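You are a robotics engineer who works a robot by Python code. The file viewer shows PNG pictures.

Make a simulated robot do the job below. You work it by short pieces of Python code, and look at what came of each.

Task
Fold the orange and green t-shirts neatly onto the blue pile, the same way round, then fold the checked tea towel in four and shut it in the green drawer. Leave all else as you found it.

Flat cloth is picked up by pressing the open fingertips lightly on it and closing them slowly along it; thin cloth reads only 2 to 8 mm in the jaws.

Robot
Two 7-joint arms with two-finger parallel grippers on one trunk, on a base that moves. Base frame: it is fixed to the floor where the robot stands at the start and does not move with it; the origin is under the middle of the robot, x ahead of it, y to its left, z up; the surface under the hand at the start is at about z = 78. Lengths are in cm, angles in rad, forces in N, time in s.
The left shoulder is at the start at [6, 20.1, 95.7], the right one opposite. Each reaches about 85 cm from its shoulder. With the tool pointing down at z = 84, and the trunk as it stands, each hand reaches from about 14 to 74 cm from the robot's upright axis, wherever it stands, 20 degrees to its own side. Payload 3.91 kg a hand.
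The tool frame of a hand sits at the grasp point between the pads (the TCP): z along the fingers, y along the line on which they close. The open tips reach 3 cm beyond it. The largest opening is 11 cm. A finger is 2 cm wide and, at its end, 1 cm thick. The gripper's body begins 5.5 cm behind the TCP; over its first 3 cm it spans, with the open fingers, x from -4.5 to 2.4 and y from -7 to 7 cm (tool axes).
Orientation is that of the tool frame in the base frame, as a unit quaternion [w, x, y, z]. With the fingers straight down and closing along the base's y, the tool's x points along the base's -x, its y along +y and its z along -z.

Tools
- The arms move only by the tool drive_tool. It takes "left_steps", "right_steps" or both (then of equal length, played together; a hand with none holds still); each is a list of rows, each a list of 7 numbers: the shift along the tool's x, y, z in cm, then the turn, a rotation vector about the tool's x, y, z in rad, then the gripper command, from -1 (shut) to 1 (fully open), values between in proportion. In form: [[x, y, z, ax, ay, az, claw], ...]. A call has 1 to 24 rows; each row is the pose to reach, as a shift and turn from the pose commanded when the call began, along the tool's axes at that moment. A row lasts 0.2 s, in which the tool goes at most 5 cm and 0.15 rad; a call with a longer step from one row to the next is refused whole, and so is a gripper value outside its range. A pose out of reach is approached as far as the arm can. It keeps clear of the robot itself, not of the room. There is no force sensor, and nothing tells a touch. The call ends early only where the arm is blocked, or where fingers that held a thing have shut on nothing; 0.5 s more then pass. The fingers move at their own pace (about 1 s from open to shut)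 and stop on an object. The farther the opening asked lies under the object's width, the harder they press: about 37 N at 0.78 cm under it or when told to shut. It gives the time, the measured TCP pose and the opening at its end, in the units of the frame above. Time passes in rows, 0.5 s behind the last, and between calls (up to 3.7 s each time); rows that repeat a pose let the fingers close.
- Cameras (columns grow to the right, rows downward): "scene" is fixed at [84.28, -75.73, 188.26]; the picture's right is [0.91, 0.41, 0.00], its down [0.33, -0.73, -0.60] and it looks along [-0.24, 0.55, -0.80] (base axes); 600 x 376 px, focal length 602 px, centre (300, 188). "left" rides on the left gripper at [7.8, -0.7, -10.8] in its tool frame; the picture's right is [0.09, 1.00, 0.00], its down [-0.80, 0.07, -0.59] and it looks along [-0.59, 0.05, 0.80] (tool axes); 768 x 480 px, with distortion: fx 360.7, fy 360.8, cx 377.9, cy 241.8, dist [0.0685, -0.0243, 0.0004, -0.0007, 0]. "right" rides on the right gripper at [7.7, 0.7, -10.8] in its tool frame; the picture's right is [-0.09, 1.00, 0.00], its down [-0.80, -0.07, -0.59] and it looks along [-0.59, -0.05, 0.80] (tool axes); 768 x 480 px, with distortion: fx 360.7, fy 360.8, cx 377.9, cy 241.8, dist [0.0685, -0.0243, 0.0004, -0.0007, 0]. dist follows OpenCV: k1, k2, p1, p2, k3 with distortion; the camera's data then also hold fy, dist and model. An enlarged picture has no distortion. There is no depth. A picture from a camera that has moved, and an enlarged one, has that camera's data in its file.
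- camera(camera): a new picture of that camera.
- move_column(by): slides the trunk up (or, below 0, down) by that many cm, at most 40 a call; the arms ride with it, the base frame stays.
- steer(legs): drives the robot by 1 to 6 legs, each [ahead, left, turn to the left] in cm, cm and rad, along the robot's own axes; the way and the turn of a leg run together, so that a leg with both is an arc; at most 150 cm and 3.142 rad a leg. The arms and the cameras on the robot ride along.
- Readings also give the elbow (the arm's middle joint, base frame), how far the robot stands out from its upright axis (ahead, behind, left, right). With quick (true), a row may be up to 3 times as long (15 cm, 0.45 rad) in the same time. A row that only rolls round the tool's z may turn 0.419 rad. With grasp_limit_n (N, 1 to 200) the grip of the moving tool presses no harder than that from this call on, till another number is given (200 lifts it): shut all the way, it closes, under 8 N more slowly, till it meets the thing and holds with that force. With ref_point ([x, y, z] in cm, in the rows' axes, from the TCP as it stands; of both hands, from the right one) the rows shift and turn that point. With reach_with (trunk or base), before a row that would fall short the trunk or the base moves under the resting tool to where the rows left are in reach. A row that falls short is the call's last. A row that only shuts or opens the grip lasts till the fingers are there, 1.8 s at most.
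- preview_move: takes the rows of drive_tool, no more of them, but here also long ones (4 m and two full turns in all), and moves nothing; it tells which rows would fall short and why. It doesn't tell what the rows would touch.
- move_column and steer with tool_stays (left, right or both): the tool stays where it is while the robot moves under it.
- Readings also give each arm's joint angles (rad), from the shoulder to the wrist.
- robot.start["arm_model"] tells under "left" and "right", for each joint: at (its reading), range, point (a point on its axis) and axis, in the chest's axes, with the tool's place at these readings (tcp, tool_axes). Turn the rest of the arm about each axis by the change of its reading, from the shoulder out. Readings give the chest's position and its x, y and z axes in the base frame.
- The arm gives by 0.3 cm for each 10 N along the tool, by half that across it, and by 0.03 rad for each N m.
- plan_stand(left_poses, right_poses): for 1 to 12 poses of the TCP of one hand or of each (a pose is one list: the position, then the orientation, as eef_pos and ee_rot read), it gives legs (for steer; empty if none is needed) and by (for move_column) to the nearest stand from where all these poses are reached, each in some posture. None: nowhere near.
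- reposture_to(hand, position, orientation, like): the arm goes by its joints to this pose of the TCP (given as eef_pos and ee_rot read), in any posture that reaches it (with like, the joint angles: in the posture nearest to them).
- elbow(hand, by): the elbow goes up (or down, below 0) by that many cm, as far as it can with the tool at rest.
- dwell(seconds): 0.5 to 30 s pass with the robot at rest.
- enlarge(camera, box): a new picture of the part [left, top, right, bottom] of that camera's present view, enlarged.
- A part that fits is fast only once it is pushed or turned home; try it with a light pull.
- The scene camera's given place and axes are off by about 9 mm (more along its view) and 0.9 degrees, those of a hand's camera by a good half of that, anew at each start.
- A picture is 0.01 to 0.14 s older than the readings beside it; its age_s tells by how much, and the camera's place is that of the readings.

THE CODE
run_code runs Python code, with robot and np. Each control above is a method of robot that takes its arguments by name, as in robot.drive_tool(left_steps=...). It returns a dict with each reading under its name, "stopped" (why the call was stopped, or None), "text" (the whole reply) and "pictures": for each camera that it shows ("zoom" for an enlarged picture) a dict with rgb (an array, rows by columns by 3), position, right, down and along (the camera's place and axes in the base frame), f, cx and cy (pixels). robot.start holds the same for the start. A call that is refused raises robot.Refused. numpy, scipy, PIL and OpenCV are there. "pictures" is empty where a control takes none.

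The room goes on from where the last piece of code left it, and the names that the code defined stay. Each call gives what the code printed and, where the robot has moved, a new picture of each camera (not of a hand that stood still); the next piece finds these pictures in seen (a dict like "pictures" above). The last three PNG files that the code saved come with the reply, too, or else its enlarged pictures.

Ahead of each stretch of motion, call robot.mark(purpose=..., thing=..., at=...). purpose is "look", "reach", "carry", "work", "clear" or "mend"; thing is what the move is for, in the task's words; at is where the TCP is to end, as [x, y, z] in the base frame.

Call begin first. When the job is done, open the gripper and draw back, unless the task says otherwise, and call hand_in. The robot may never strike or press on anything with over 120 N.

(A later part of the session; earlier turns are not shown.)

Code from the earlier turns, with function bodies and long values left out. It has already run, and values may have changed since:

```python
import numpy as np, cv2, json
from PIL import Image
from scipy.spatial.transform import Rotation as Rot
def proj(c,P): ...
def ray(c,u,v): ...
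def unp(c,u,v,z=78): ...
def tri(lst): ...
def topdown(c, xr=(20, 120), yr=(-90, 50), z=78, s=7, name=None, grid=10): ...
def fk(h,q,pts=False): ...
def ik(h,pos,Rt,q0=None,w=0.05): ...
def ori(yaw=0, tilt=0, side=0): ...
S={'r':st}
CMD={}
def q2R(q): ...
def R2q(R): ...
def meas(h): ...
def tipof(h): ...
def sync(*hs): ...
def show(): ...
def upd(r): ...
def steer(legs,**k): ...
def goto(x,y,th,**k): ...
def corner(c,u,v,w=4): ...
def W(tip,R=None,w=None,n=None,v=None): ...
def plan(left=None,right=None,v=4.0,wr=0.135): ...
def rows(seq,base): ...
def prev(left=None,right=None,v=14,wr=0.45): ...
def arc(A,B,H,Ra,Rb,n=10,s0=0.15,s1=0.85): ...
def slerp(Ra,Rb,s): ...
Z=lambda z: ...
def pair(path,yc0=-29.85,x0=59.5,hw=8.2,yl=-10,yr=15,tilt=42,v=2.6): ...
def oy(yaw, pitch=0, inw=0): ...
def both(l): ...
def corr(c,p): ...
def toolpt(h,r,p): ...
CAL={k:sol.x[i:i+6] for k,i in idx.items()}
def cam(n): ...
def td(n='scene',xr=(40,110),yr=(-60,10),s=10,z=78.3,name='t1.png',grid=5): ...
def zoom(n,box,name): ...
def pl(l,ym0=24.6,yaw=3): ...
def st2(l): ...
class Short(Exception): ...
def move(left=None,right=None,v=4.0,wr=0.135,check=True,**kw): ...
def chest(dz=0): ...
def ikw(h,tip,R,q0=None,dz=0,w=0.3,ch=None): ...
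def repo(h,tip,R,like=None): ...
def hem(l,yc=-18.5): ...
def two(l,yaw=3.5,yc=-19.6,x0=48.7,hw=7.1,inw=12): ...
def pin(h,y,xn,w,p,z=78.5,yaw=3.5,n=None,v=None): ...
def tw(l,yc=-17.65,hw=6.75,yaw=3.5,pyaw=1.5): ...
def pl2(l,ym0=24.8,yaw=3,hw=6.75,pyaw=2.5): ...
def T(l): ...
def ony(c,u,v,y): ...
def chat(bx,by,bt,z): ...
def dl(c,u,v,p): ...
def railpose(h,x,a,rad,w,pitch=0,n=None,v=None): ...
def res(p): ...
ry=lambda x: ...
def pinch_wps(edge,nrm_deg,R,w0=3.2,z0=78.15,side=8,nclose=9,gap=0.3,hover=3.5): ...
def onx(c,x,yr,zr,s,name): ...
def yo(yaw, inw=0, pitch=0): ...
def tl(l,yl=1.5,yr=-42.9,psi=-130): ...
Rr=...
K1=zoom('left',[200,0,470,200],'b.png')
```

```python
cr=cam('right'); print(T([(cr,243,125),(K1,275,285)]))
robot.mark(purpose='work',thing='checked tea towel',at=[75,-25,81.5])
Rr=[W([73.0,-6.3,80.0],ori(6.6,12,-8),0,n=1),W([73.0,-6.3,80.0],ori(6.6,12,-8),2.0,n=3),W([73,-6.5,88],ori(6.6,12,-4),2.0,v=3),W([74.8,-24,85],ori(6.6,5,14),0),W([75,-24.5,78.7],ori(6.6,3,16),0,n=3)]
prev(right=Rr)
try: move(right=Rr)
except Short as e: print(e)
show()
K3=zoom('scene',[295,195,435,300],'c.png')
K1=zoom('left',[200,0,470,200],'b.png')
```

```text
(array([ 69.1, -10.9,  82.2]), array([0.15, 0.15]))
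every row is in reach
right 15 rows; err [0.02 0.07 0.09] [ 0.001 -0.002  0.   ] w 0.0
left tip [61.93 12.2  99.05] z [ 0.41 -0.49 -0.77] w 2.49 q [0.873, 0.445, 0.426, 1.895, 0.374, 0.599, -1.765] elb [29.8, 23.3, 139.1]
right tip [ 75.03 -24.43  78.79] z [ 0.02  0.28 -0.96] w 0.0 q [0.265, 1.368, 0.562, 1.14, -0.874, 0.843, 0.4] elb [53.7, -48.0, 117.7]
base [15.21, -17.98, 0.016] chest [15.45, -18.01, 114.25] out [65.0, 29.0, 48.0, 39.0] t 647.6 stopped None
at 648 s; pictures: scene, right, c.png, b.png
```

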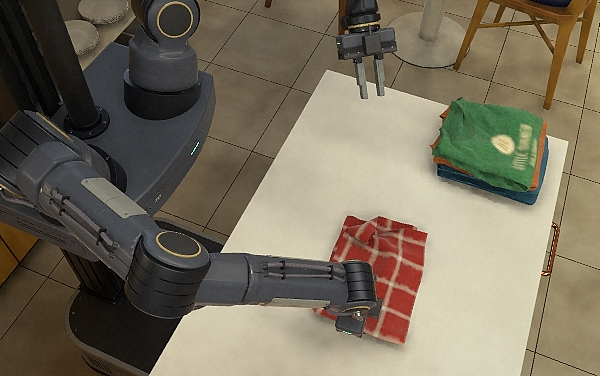

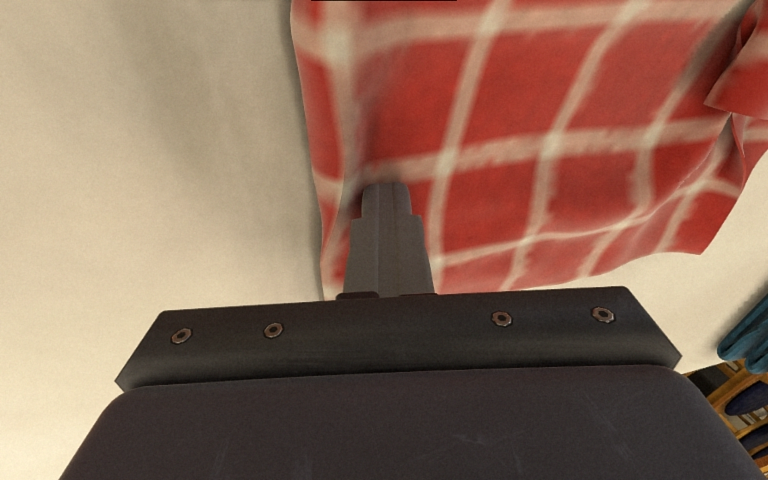

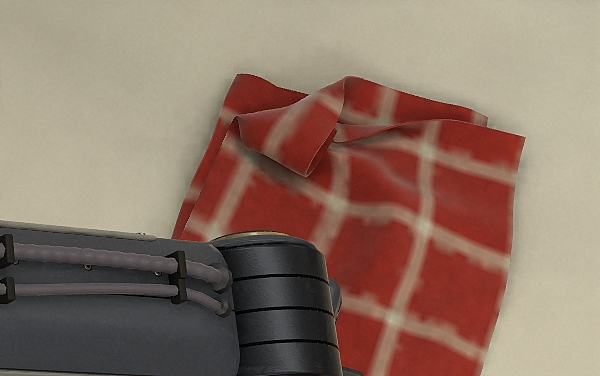

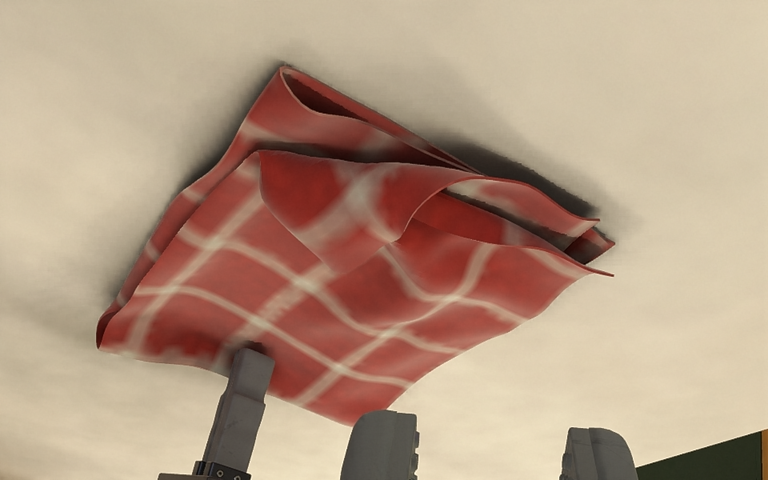

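```python
print('tip',T([(K3,308,177),(K1,335,274)]),'fold a',T([(K3,236,117),(K1,259,153)]),'fold b',T([(K3,346,78),(K1,452,182)]))
robot.mark(purpose='work',thing='checked tea towel',at=[63,0,82])
Rl=ori(-80,6)
L=[W([69,-8,90],ori(-72,16),0.5),W([72.8,-13.8,84],Rl,0),W([72.8,-13.8,79.1],Rl,0,n=3),W([68.5,-8,79.1],Rl,0,v=1.2),W([63.2,-1.0,78.9],Rl,0,v=1.2),W([64,1,86],ori(-82,8),3,v=3)]
prev(left=L)
move(left=L); show()
K3=zoom('scene',[295,195,435,300],'c.png')
```

```text
tip (array([ 71.4, -10. ,  80.9]), array([0.27, 0.27])) fold a (array([65.7, -7.1, 79.3]), array([0.1, 0.1])) fold b (array([71.1, -1.9, 80.1]), array([0.59, 0.59]))
every row is in reach
left 30 rows; err [-0.12  0.16  0.03] [-0.002  0.001  0.001] w 3.03
left tip [63.88  1.15 86.03] z [ 0.02 -0.14 -0.99] w 3.03 q [0.014, 0.855, -0.079, 1.712, -0.279, 0.562, -1.283] elb [46.2, 10.6, 134.91]
right tip [ 75.06 -24.45  78.73] z [ 0.02  0.28 -0.96] w 0.0 q [0.264, 1.367, 0.562, 1.141, -0.874, 0.845, 0.401] elb [53.7, -48.0, 117.7]
base [15.21, -17.98, 0.016] chest [15.52, -18.08, 114.16] out [65.0, 29.0, 34.0, 39.0] t 654.6 stopped None
at 655 s; pictures: scene, left, c.png
```

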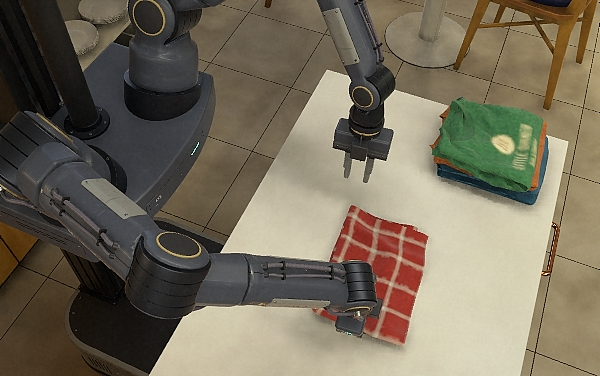

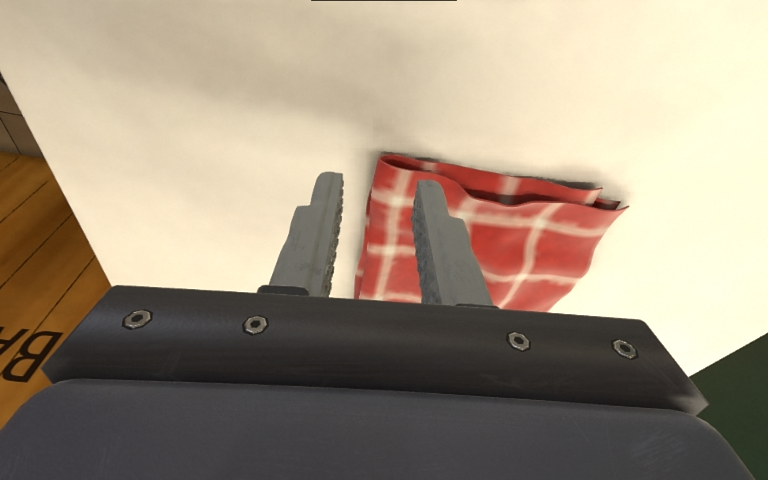

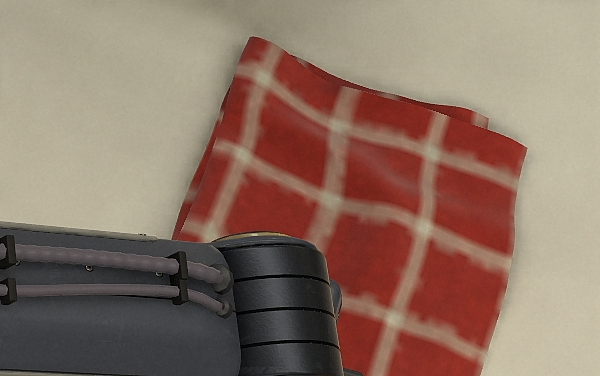

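```python
cr=cam('right'); print('fold',np.round(unp(cr,315,185,78.9),1))
robot.mark(purpose='reach',thing='checked tea towel',at=[75,-24,81.3])
w0=5.2
app,clo=pinch_wps([75.2,-28.0],93,ori(3,2,6),w0=w0,z0=77.95,side=6,hover=3,gap=0.5,nclose=11)
Rr=[W([75,-24.8,81.3],ori(5,3,12),1.0,n=2),app[0],app[1]]
L=[W([60,5,92],ori(-70,12),3),W([56,8,100],ori(-50,20),3),W([54,9,104],ori(-35,25),3)]
prev(left=L,right=Rr)
move(left=L,right=Rr); Image.fromarray(cam('right')['rgb']).save('c.png')
td('scene',(55,95),(-40,10),14,79,'t1.png',5)
move(right=clo); show()
```

```text
fold [ 73.7 -27.7  78.9]
every row is in reach
left 9 rows; err [-0.13  0.17 -0.03] [-0.002  0.002  0.005] w 3.03
right 9 rows; err [0.05 0.09 0.13] [0.    0.002 0.002] w 5.22
right 14 rows; err [ 0.15 -0.05  0.44] [-0.002  0.002 -0.004] w 0.93
left tip [ 53.89   9.19 104.  ] z [ 0.35 -0.24 -0.91] w 3.03 q [0.232, 0.042, -0.066, 2.187, 0.058, 0.555, -1.028] elb [22.0, 14.1, 145.8]
right tip [ 75.1  -23.37  78.39] z [ 0.03  0.1  -0.99] w 0.93 q [0.094, 1.375, 0.422, 1.094, -0.909, 0.89, 0.613] elb [54.7, -42.7, 119.3]
base [15.21, -17.98, 0.016] chest [15.38, -18.05, 114.17] out [65.0, 29.0, 39.0, 33.0] t 660.1 stopped None
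at 660 s; pictures: scene, right, left, c.png, t1.png
```

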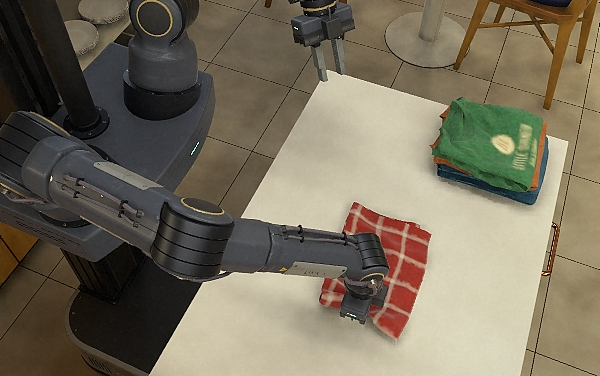

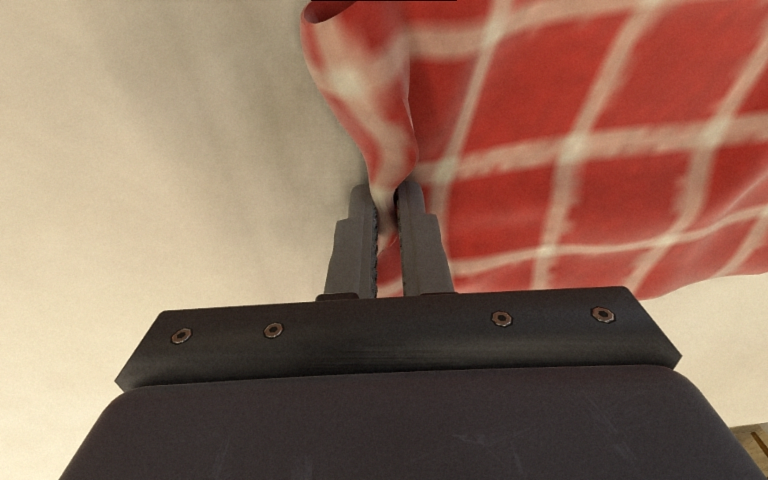

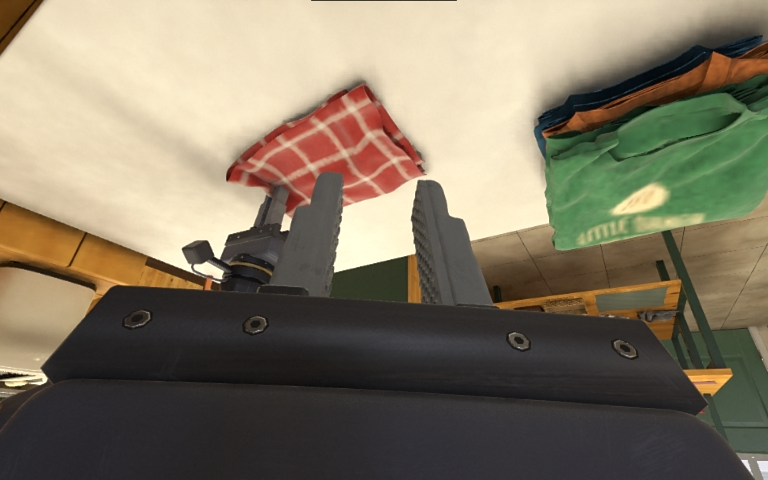

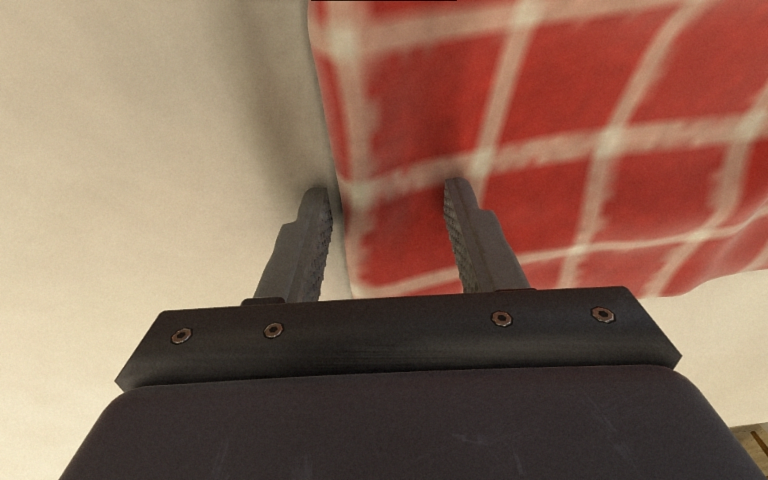

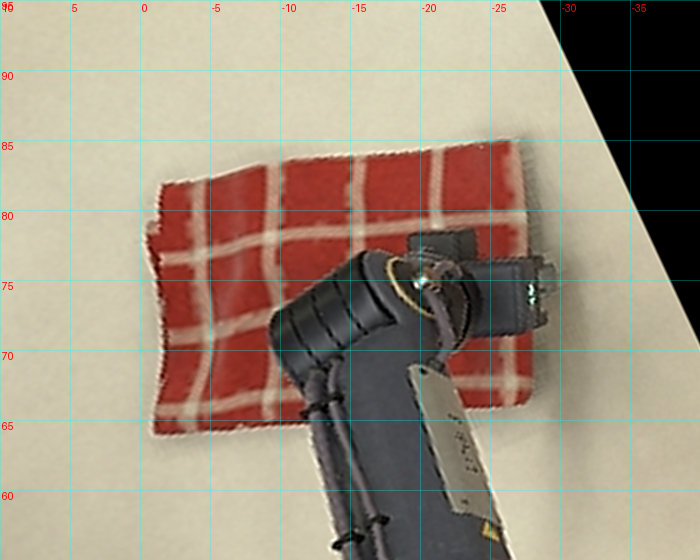

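```python
robot.mark(purpose='carry',thing='checked tea towel',at=[55,-30,122])
Rr=[W([75,-22,85],ori(3,3,4),0,v=2),W([73,-15,98],ori(3,5,0),0,v=2.3),W([67,-20,110],ori(2,10,0),0,v=2.8),W([56,-30,119],ori(0,15,0),0,v=2.8)]
L=[W([54,9,104],ori(-35,25),3),W([55,9,106],ori(-20,28),3),W([56,8,108],ori(-8,30),3),W([57,5,110],ori(0,32),3)]
prev(left=L,right=Rr)
move(left=L,right=Rr); show()
K3=zoom('scene',[170,130,370,330],'c.png')
```

```text
every row is in reach
left 24 rows; err [-0.03  0.23  0.07] [-0.001  0.004  0.002] w 3.03
right 24 rows; err [ 0.09  0.16 -0.01] [ 0.    -0.001 -0.002] w 0.36
left tip [ 56.96   5.23 110.06] z [ 0.53  0.   -0.85] w 3.03 q [0.129, -0.052, 0.248, 2.232, -0.723, 0.527, 0.559] elb [18.9, 13.5, 146.0]
right tip [ 56.09 -29.84 118.99] z [ 0.26 -0.   -0.97] w 0.36 q [0.049, 0.127, 0.639, 1.806, -0.546, 1.248, 0.74] elb [26.1, -49.7, 145.6]
base [15.21, -17.98, 0.016] chest [15.35, -18.06, 114.17] out [43.0, 29.0, 38.0, 39.0] t 665.5 stopped None
at 666 s; pictures: scene, right, left, c.png
```

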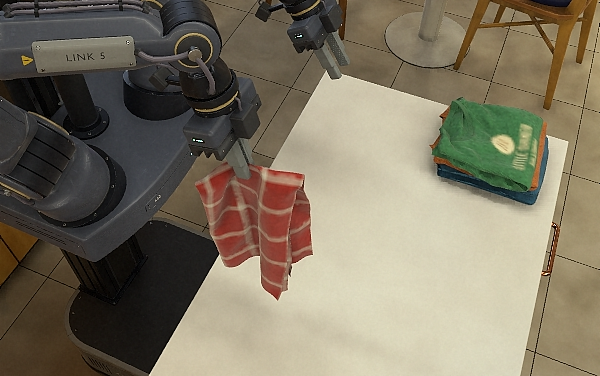

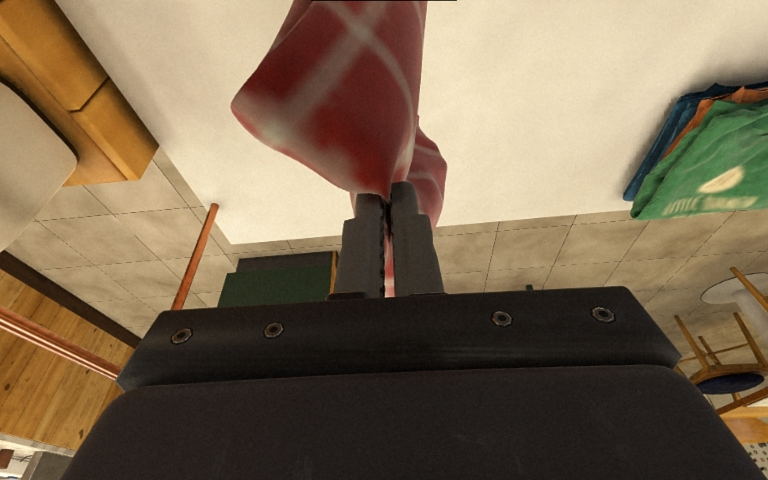

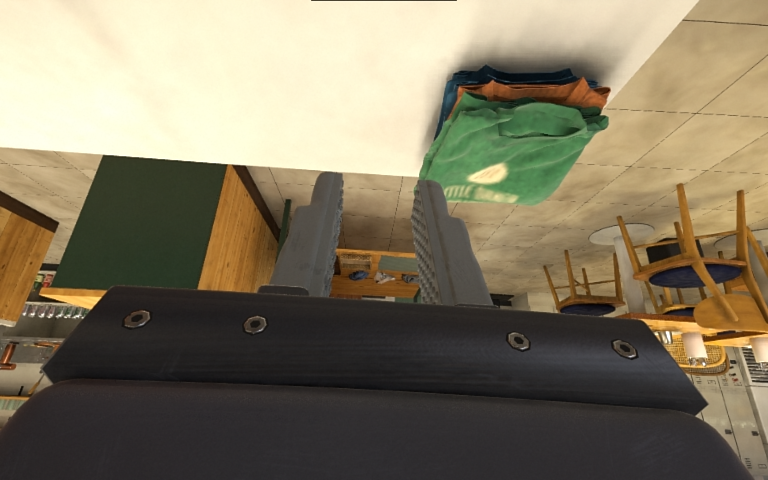

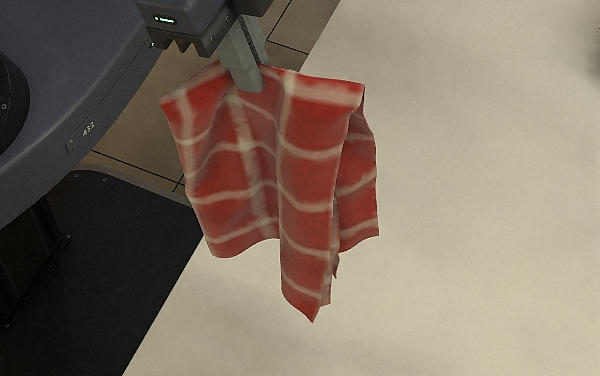

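```python
cl=cam('left'); cs=cam('scene')
for nm,u,v in (('leg',680,185),('leg',620,217),('leg',742,192),('disc near',592,238),('leg2',565,251),('leg2',546,266),('trolley',289,200),('counter corner',232,165)): print(nm,np.round(unp(cl,u,v,0),0))
for nm,u,v in (('leg',547,108),('leg',457,70),('disc',425,68),('leg',341,40),('leg',580,62)): print(nm,np.round(unp(cs,u,v,0),0))
```

```text
leg [216. 186.   0.]
leg [258. 182.   0.]
leg [218. 225.   0.]
disc near [295. 187.  -0.]
leg2 [326. 183.   0.]
leg2 [367. 187.   0.]
trolley [269. -45.   0.]
counter corner [231. -72.   0.]
leg [107. 136.   0.]
leg [ 65. 143.   0.]
disc [ 52. 138.   0.]
leg [ 10. 139.   0.]
leg [115. 172.  -0.]
at 669 s; pictures: none, as the robot has not moved
```

```python
robot.mark(purpose='carry',thing='checked tea towel',at=[158,6,122])
steer([[-3.5,92,-0.016],[130,2,0],[47,0,-np.pi/2]]); show()
```

```text
left tip [193.55   1.22 110.02] z [-0.03 -0.53 -0.85] w 3.03 q [0.129, -0.052, 0.248, 2.239, -0.731, 0.518, 0.567] elb [203.7, 38.9, 146.0]
right tip [158.55   3.81 119.02] z [-0.02 -0.26 -0.97] w 0.36 q [0.049, 0.127, 0.639, 1.805, -0.546, 1.25, 0.738] elb [140.2, 34.8, 145.6]
base [172.26, 44.14, -1.605] chest [172.4, 43.94, 114.17] out [43.0, 29.0, 38.0, 39.0] t 684.0 stopped None
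at 684 s; pictures: scene, right, left
```

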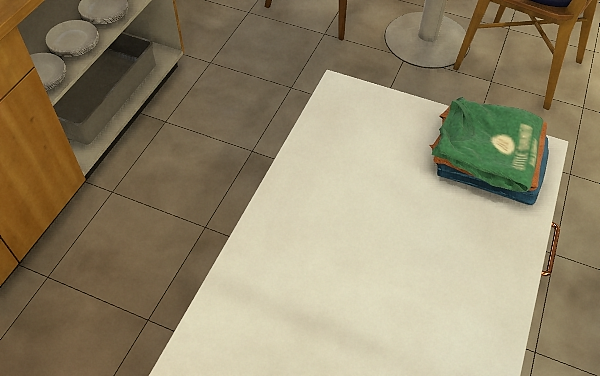

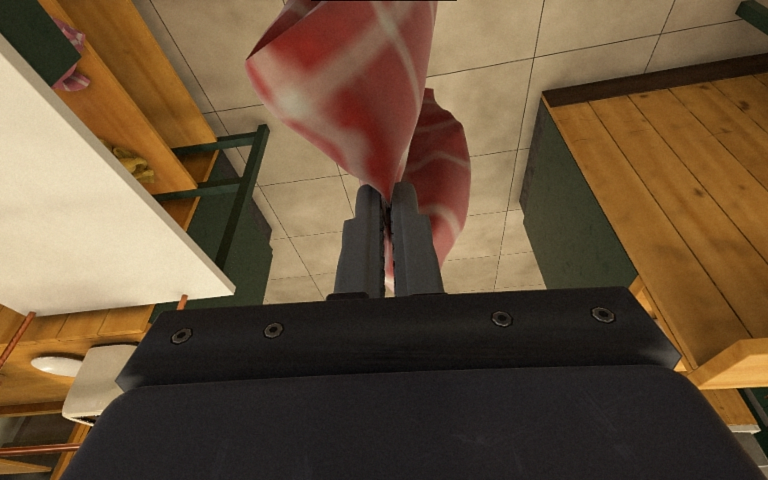

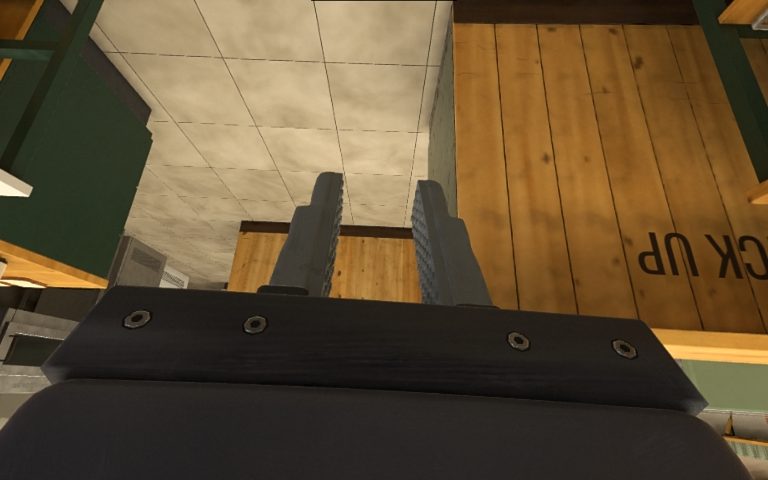

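```python
show()
from PIL import Image
for n in ('scene','left','right'):
    c=cam(n); Image.fromarray(c['rgb']).save(f'/tmp/now_{n}.png')
```

```text
left tip [193.55   1.22 110.02] z [-0.03 -0.53 -0.85] w 3.03 q [0.129, -0.052, 0.248, 2.239, -0.731, 0.518, 0.567] elb [203.7, 38.9, 146.0]
right tip [158.55   3.81 119.02] z [-0.02 -0.26 -0.97] w 0.36 q [0.049, 0.127, 0.639, 1.805, -0.546, 1.25, 0.738] elb [140.2, 34.8, 145.6]
base [172.26, 44.14, -1.605] chest [172.4, 43.94, 114.17] out [43.0, 29.0, 38.0, 39.0] t 684.0 stopped None
at 686 s; pictures: now_scene.png, now_left.png, now_right.png
```

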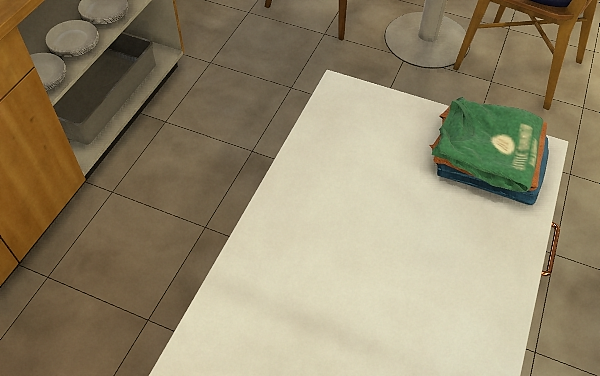

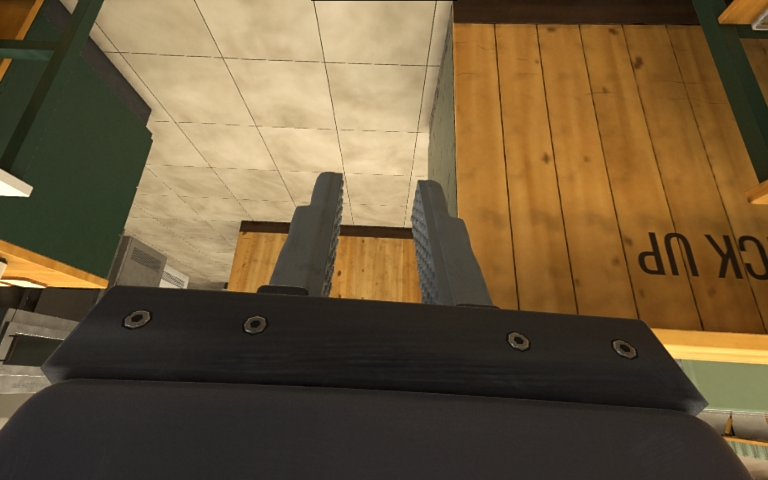

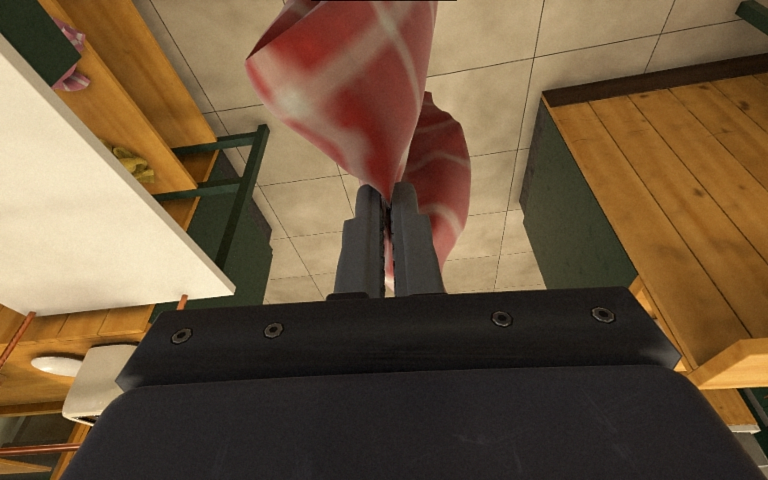

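```python
z1=zoom('right',[0,0,240,200],'/tmp/z1.png')
z2=zoom('scene',[500,200,600,300],'/tmp/z2.png')
print(CAL)
print(z1['rgb'].shape,z2['rgb'].shape)
```

```text
{'scene': array([ 0.35530299, -0.20628992,  0.86565704, -0.0057584 ,  0.00338595,
       -0.01620932]), 'left': array([-0.12677775,  0.05839464,  0.07917134,  0.00064355,  0.00100106,
        0.00277558]), 'right': array([-0.38236673, -0.12557964, -1.13741888, -0.00269539,  0.0052248 ,
       -0.00606273])}
(480, 768, 3) (376, 600, 3)
at 686 s; pictures: z1.png, z2.png
```

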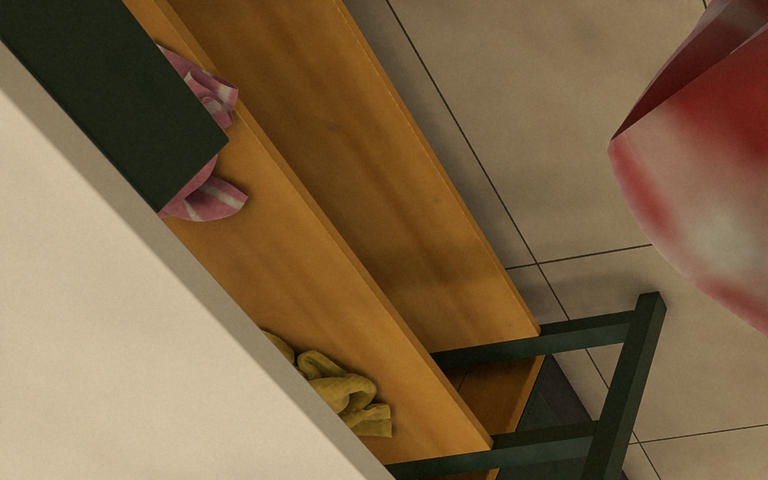

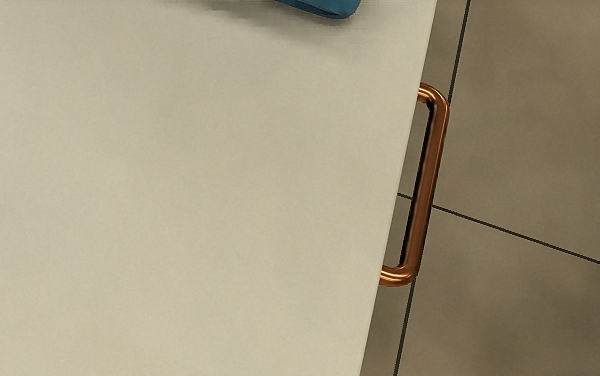

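```python
def twist_to(x,y,th):
    bx,by,bt=S['r']['robot x, y, heading']; d=np.array([x-bx,y-by]); c,s=np.cos(bt),np.sin(bt)
    v=np.array([c*d[0]+s*d[1],-s*d[0]+c*d[1]]); a=(th-bt+np.pi)%(2*np.pi)-np.pi
    if abs(a)<1e-6: return [float(v[0]),float(v[1]),0.0]
    V=np.array([[np.sin(a),-(1-np.cos(a))],[1-np.cos(a),np.sin(a)]])/a
    u=np.linalg.solve(V,v); return [float(u[0]),float(u[1]),float(a)]
for xx in (103,105):
    d=ray(z1,228,141); t=(xx-z1['position'][0])/d[0]; print('front corner',np.round(z1['position']+t*d,1))
for zz in (66,70,73):
    print(zz,np.round(unp(z2,441,100,zz),1),np.round(unp(z2,408,275,zz),1))
leg=twist_to(170,10,-np.pi+0.023); print(leg)
robot.mark(purpose='carry',thing='checked tea towel to the green drawer',at=[129,22,119])
steer([leg]); show()
```

```text
front corner [103.  -10.1  60.9]
front corner [105.   -9.1  63.4]
66 [109.2  23.1  66. ] [109.7   9.4  66. ]
70 [108.4  19.9  70. ] [108.9   6.7  70. ]
73 [107.8  17.5  73. ] [108.3   4.6  73. ]
[28.230687024241092, 25.00594961769525, -1.513592653589793]
left tip [128.12 -13.29 110.01] z [-0.53  0.   -0.85] w 3.03 q [0.129, -0.056, 0.248, 2.239, -0.731, 0.518, 0.567] elb [166.2, -21.6, 146.0]
right tip [129.07  21.77 119.03] z [-0.26  0.   -0.97] w 0.36 q [0.049, 0.126, 0.639, 1.806, -0.545, 1.248, 0.738] elb [159.19, 41.6, 145.6]
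base [169.79, 9.78, -3.126] chest [169.75, 9.84, 114.17] out [43.0, 29.0, 38.0, 39.0] t 689.7 stopped None
at 690 s; pictures: scene, right, left
```

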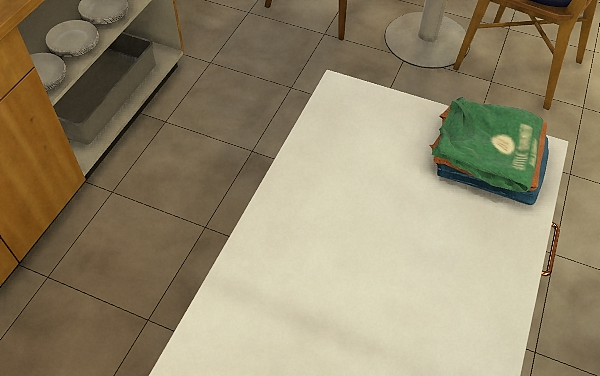

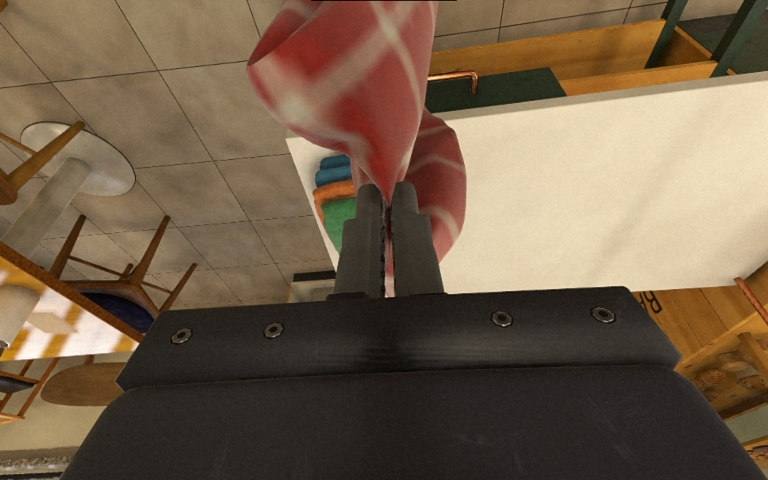

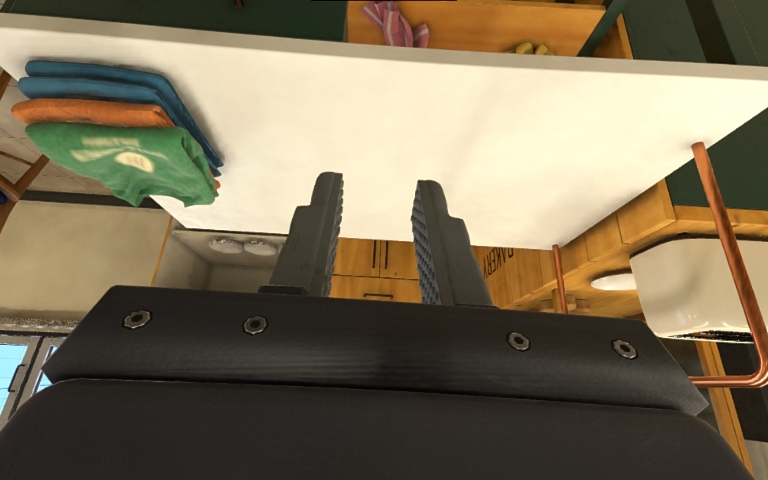

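```python
z3=zoom('right',[400,30,600,155],'/tmp/z3.png')
z4=zoom('left',[200,0,400,125],'/tmp/z4.png')
```

```text
at 692 s; pictures: z3.png, z4.png
```

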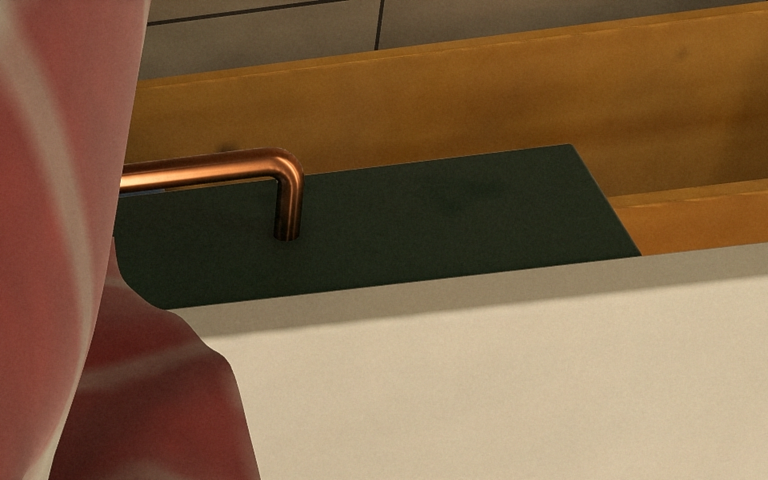

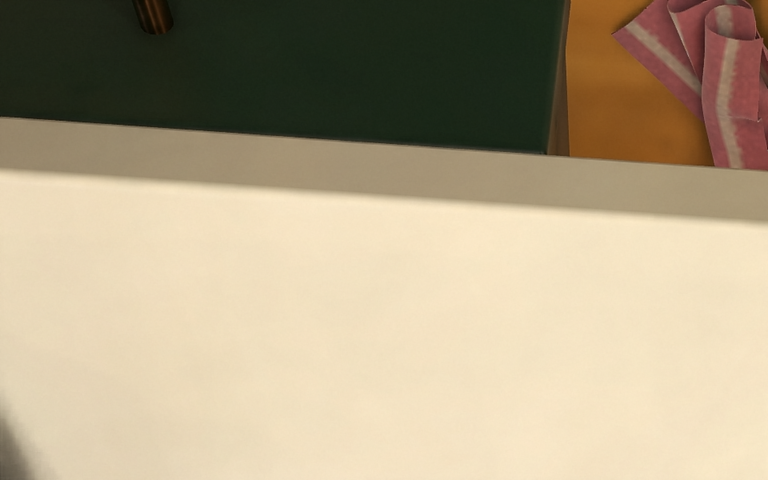

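```python
print('handle corner',T([(z3,284,166),(z2,408,275)]))
print('post foot',T([(z3,287,236),(z4,158,28)]))
print('front low corner',T([(z3,570,145),(z1,228,141)]))
def onx(c,u,v,x):
    d=ray(c,u,v); t=(x-c['position'][0])/d[0]; return np.round(c['position']+t*d,1)
for x in (104,105,106):
    print(x,'corner',onx(z3,570,145,x),'top',onx(z3,642,256,x),'left cam edge',onx(z4,548,152,x),onx(z4,562,2,x),'post',onx(z3,287,236,x),onx(z4,158,28,x))
print('table edge',np.round(unp(z3,600,290,78),1),np.round(unp(z4,400,197,78),1))
print(z3['position'],z4['position'])
```

```text
handle corner (array([108.8,   6.4,  70.5]), array([0.06, 0.06]))
post foot (array([105.2,   5.8,  70.1]), array([0.01, 0.01]))
front low corner (array([104.2,  -9.5,  62.5]), array([0.04, 0.04]))
104 corner [104.   -9.7  62.1] top [104.   -9.8  72.4] left cam edge [104.   -8.3  72.9] [104.   -8.3  65. ] post [104.    5.3  68.2] [104.    6.4  68.6]
105 corner [105.   -8.9  64. ] top [105.   -9.   73.9] left cam edge [105.   -8.4  74.1] [105.   -8.4  66.4] post [105.    5.7  69.8] [105.    5.9  69.9]
106 corner [106.   -8.1  65.8] top [106.   -8.2  75.5] left cam edge [106.   -8.6  75.3] [106.   -8.5  67.8] post [106.    6.2  71.5] [106.    5.4  71.2]
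table edge [106.2  -5.6  78. ] [106.   -3.8  78. ]
[141.15032482  21.26776749 130.91027135] [141.93598717 -12.40187413 117.61127685]
at 692 s; pictures: none, as the robot has not moved
```

```python
TH=np.radians(1.3); NX=np.array([np.cos(TH),np.sin(TH),0]); NY=np.array([-np.sin(TH),np.cos(TH),0]); EZ=np.array([0,0,1.])
def hori(p,yw,sgn):
    # fingers toward -NX pitched down p, swung by yw toward +y about the closing axis; sgn=+1: camera on -y side
    p=np.radians(p); yw=np.radians(yw)
    f=-np.cos(p)*NX-np.sin(p)*EZ; z=np.cos(yw)*f+np.sin(yw)*NY
    x=-sgn*(np.cos(yw)*NY-np.sin(yw)*f); y=np.cross(z,x); return np.stack([x,y,z],1)
BAR=np.array([108.65,12.8,70.3])
for sgn in (1,-1):
  for p,yw in ((30,0),(30,20),(45,15)):
    R=hori(p,yw,sgn); tip=BAR+1.9*R[:,2]
    print('---',sgn,p,yw,np.round(np.degrees(np.linalg.norm(Rot.from_matrix(CMD['left'][1].T@R).as_rotvec()))))
    prev(left=[W(tip-12*R[:,2],R),W(tip),W(tip+15*NX),W(tip+30*NX)])
```

```text
--- 1 30 0 92.0
left hand would fall short: row 9 (row 9: the arm would meet the robot's body; short by 5.8 cm and 0.0 rad; the last pose is in reach with the trunk moved by -25.0 cm; with reach_with the robot looks for a place from which the rows are in reach)
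--- 1 30 20 98.0
left hand would fall short: row 9 (row 9: the arm would meet the robot's body; short by 6.6 cm and 0.0 rad; the last pose is in reach with the trunk moved by -25.0 cm; with reach_with the robot looks for a place from which the rows are in reach)
--- 1 45 15 92.0
left hand would fall short: row 8, 9 (row 8: the arm would meet the other arm; short by 0.9 cm and 0.0 rad; the last pose is in reach with the trunk moved by -20.0 cm; with reach_with the robot looks for a place from which the rows are in reach)
--- -1 30 0 94.0
left hand would fall short: row 8, 9 (row 8: the arm would meet the robot's body; short by 0.5 cm and 0.0 rad; the last pose is in reach with the trunk moved by -25.0 cm; with reach_with the robot looks for a place from which the rows are in reach)
--- -1 30 20 91.0
left hand would fall short: row 9 (row 9: the arm would meet the robot's body; short by 0.9 cm and 0.0 rad; the last pose is in reach with the trunk moved by -30.0 cm; with reach_with the robot looks for a place from which the rows are in reach)
--- -1 45 15 91.0
left hand would fall short: row 9 (row 9: the arm would meet the robot's body; short by 3.8 cm and 0.0 rad; the last pose is in reach with the trunk moved by -20.0 cm; with reach_with the robot looks for a place from which the rows are in reach)
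at 692 s; pictures: scene
```

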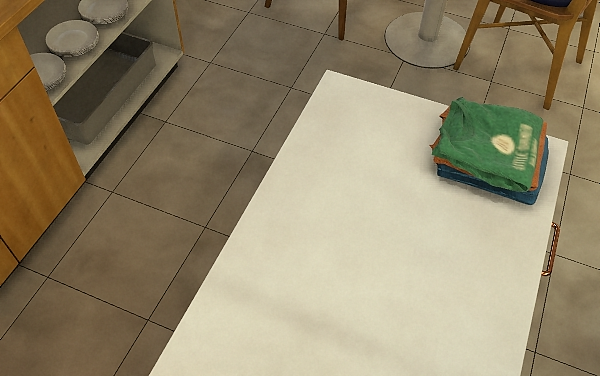

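```python
print([j['range'] for j in robot.start['arm_model']['left']['joints']] if 'joints' in robot.start['arm_model']['left'] else robot.start['arm_model']['left'])
q0=np.array(S['r']['left_joint angles'])
for dz in (-15,-22):
 for sgn in (1,-1):
  for p,yw in ((30,0),(30,20),(45,15)):
    R=hori(p,yw,sgn); tip=BAR+1.9*R[:,2]; q=q0
    print('---',dz,sgn,p,yw)
    for t in (tip-12*R[:,2],tip,tip+15*NX,tip+30*NX):
        q,e,el=ikw('left',t,R,q,dz=dz); print(q,e,el)
```

```text
{'at': [-0.37071, 0.43878, -0.06266, 1.41686, -0.31154, 1.40429, 0.38467], 'range': [[-2.25147, 2.25147], [-1.46608, 2.05949], [-2.56563, 2.56563], [0.03491, 2.6529], [-2.86234, 2.86234], [-2.00713, 2.00713], [-3.00197, 3.00197]], 'point': [[5.85, 14.64, -15.09], [5.83, 20.16, 0.03], [9.82, 21.84, 9.19], [19.15, 25.77, 30.58], [28.29, 22.09, 28.96], [47.72, 14.29, 25.52], [47.75, 14.29, 18.52]], 'axis': [[-0.0017, 0.3431, 0.9393], [0.3629, 0.8755, -0.3191], [-0.3943, -0.166, -0.9039], [0.3094, 0.9022, -0.3006], [-0.9156, 0.368, 0.1622], [0.3733, 0.9277, 0.0019], [-0.0041, -0.0004, 1.0]], 'slides': [False, False, False, False, False, False, False], 'tcp': [47.8, 14.29, 5.02], 'tool_axes': [[-1.0, -0.0022, -0.0041], [-0.0022, 1.0, 0.0004], [0.0041, 0.0004, -1.0]]}
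--- -15 1 30 0
[-0.5   1.23  0.13  1.91 -2.35  1.16  1.07] 0.01 [136.  -0. 115.]
[-0.39  1.42  0.05  1.51 -2.44  0.94  0.98] 0.0 [133.  -1. 108.]
[-0.52  1.42  0.13  1.93 -2.4   1.32  1.22] 0.0 [135.   3. 110.]
[-0.73  1.6   0.31  2.15 -2.18  1.69  1.48] 0.0 [139.  11. 106.]
--- -15 1 30 20
[ 0.24  1.25  0.64  2.06 -2.84  1.07  0.63] 2.83 [133. -22. 107.]
[ 0.12  1.43  0.54  1.58 -2.84  0.81  0.61] 2.88 [131. -16. 102.]
[-0.99  1.54 -0.5   2.04 -2.84  1.1   2.11] 0.49 [145.  15. 110.]
[-1.23  1.63 -0.17  2.31 -2.47  1.39  2.14] 0.0 [153.  20. 108.]
--- -15 1 45 15
[-0.01  1.02  0.44  1.96 -2.47  0.74  0.71] 0.02 [135. -17. 116.]
[-0.04  1.32  0.37  1.54 -2.52  0.6   0.63] 0.0 [132. -13. 107.]
[-0.03  1.32  0.43  2.02 -2.68  1.05  0.89] 0.0 [132. -13. 107.]
[-0.2   1.54  0.48  2.33 -2.66  1.59  1.14] 0.0 [131.  -5. 102.]
--- -15 -1 30 0
[-0.43  1.24  0.21  1.91  0.76 -1.22  1.01] 0.01 [135.  -2. 114.]
[-0.33  1.42  0.13  1.51  0.67 -0.98  0.91] 0.0 [132.  -3. 108.]
[-0.45  1.44  0.2   1.93  0.7  -1.38  1.16] 0.0 [134.   1. 108.]
[-0.65  1.63  0.37  2.15  0.91 -1.77  1.43] 0.0 [137.   9. 104.]
--- -15 -1 30 20
[ 0.04  1.17  0.32  2.07  0.09 -1.06  1.03] 0.01 [133. -17. 111.]
[-0.01  1.39  0.3   1.6   0.08 -0.82  1.01] 0.0 [131. -13. 105.]
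[-0.04  1.43  0.31  2.05  0.09 -1.31  1.04] 0.0 [131. -11. 104.]
[-0.17  1.74  0.36  2.31  0.14 -1.9   1.09] 0.0 [131.  -4.  96.]
--- -15 -1 45 15
[-0.31  0.96  0.07  1.96  0.53 -0.58  1.09] 0.01 [138. -10. 120.]
[-0.27  1.27  0.04  1.54  0.5  -0.46  1.06] 0.0 [133.  -6. 111.]
[-0.33  1.24  0.13  2.02  0.44 -0.91  1.24] 0.0 [134.  -5. 113.]
[-0.53  1.42  0.26  2.33  0.58 -1.39  1.46] 0.0 [135.   3. 110.]
--- -22 1 30 0
[-0.53  1.03  0.17  1.97 -2.22  1.1   0.94] 0.01 [139.  -3. 114.]
[-0.41  1.24  0.09  1.61 -2.34  0.91  0.87] 0.0 [135.  -3. 107.]
[-0.56  1.21  0.17  2.03 -2.3   1.27  1.13] 0.0 [137.   1. 109.]
[-0.82  1.35  0.35  2.27 -2.02  1.59  1.43] 0.0 [141.   9. 108.]
--- -22 1 30 20
[ 0.19  1.05  0.61  2.14 -2.84  1.01  0.75] 0.04 [136. -22. 106.]
[ 0.28  1.4   0.79  1.7  -2.84  0.86  0.38] 0.36 [132. -22.  94.]
[-0.39  1.15  0.11  2.16 -2.84  1.17  1.31] 0.45 [136.  -4. 109.]
[-0.61  1.38  0.28  2.45 -2.59  1.7   1.48] 0.01 [137.   5. 105.]
--- -22 1 45 15
[-0.1   0.81  0.42  1.98 -2.21  0.62  0.58] 0.01 [140. -16. 115.]
[-0.1   1.14  0.35  1.61 -2.31  0.55  0.53] 0.0 [134. -13. 106.]
[-0.12  1.09  0.46  2.1  -2.49  0.96  0.86] 0.01 [134. -13. 108.]
[-0.36  1.25  0.55  2.43 -2.4   1.44  1.2 ] 0.01 [134.  -4. 106.]
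--- -22 -1 30 0
[-0.52  1.03  0.18  1.97  0.92 -1.11  0.93] 0.01 [139.  -3. 113.]
[-0.4   1.24  0.1   1.61  0.79 -0.92  0.86] 0.0 [135.  -3. 107.]
[-0.55  1.21  0.18  2.03  0.84 -1.28  1.12] 0.0 [137.   1. 109.]
[-0.81  1.35  0.36  2.27  1.12 -1.6   1.43] 0.0 [141.   9. 107.]
--- -22 -1 30 20
[-0.1   0.93  0.28  2.14  0.23 -0.93  1.09] 0.01 [137. -15. 112.]
[-0.12  1.19  0.24  1.71  0.2  -0.75  1.05] 0.0 [133. -12. 105.]
[-0.2   1.18  0.28  2.17  0.26 -1.22  1.13] 0.0 [134. -10. 106.]
[-0.42  1.45  0.4   2.45  0.46 -1.81  1.29] 0.01 [133.   1. 101.]
--- -22 -1 45 15
[-0.52  0.77 -0.11  1.98  0.7  -0.38  1.05] 0.02 [144.  -8. 119.]
[-0.41  1.1  -0.08  1.61  0.63 -0.34  1.06] 0.0 [136.  -5. 111.]
[-0.49  1.01  0.05  2.1   0.57 -0.75  1.26] 0.0 [139.  -4. 114.]
[-0.74  1.1   0.21  2.43  0.76 -1.16  1.51] 0.0 [142.   3. 114.]
at 692 s; pictures: none, as the robot has not moved
```

```python
RH=hori(35,5,1); tipH=BAR+1.9*RH[:,2]; pre=tipH-9*RH[:,2]
robot.mark(purpose='reach',thing='green drawer handle',at=[float(x) for x in pre-3*RH[:,2]])
upd(robot.move_column(by=-19)); sync(); show()
Rr=CMD['right'][1]; tr=tipof('right')
prev(left=[W(pre,RH,4.5),W(tipH),W(tipH+15*NX),W(tipH+30*NX)],right=[W([131,43,tr[2]+2],Rr)])
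```

```text
left tip [128.15 -13.27  91.06] z [-0.53  0.   -0.85] w 3.03 q [0.105, -0.054, 0.223, 2.238, -0.733, 0.52, 0.569] elb [166.2, -21.7, 127.0]
right tip [129.11  21.8  100.07] z [-0.26  0.   -0.97] w 0.36 q [0.04, 0.126, 0.63, 1.805, -0.545, 1.25, 0.738] elb [159.2, 41.5, 126.6]
base [169.8, 9.8, -3.126] chest [169.81, 9.9, 95.17] out [43.0, 29.0, 38.0, 39.0] t 694.5 stopped None
left hand would fall short: row 9 (row 9: the arm would meet the robot's body; short by 5.9 cm and 0.0 rad; the last pose is in reach with the trunk moved by -5.0 cm; with reach_with the robot looks for a place from which the rows are in reach)
at 695 s; pictures: scene, right, left
```

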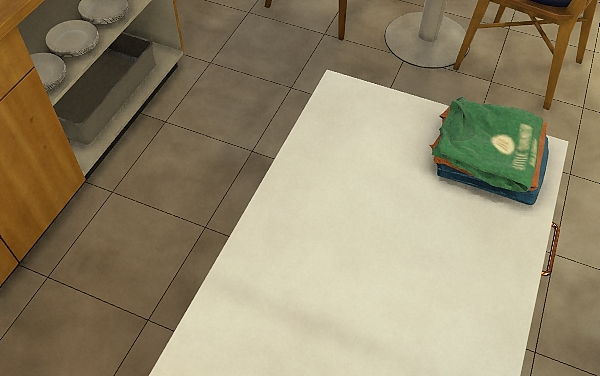

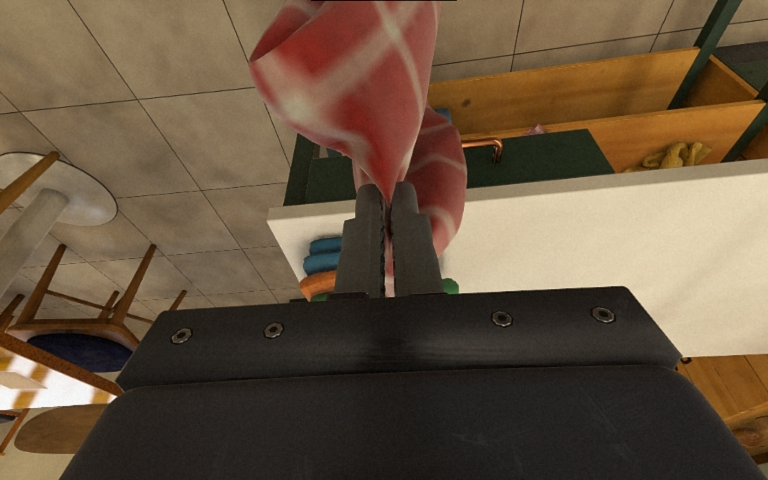

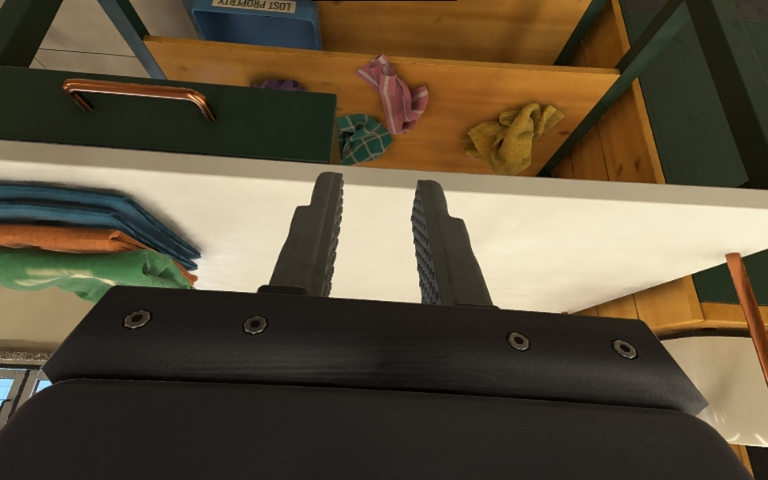

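```python
z5=zoom('left',[320,40,480,180],'/tmp/z5.png')
z6=zoom('left',[40,40,260,178],'/tmp/z6.png')
z7=zoom('left',[420,60,620,185],'/tmp/z7.png')
```

```text
at 695 s; pictures: z5.png, z6.png, z7.png
```

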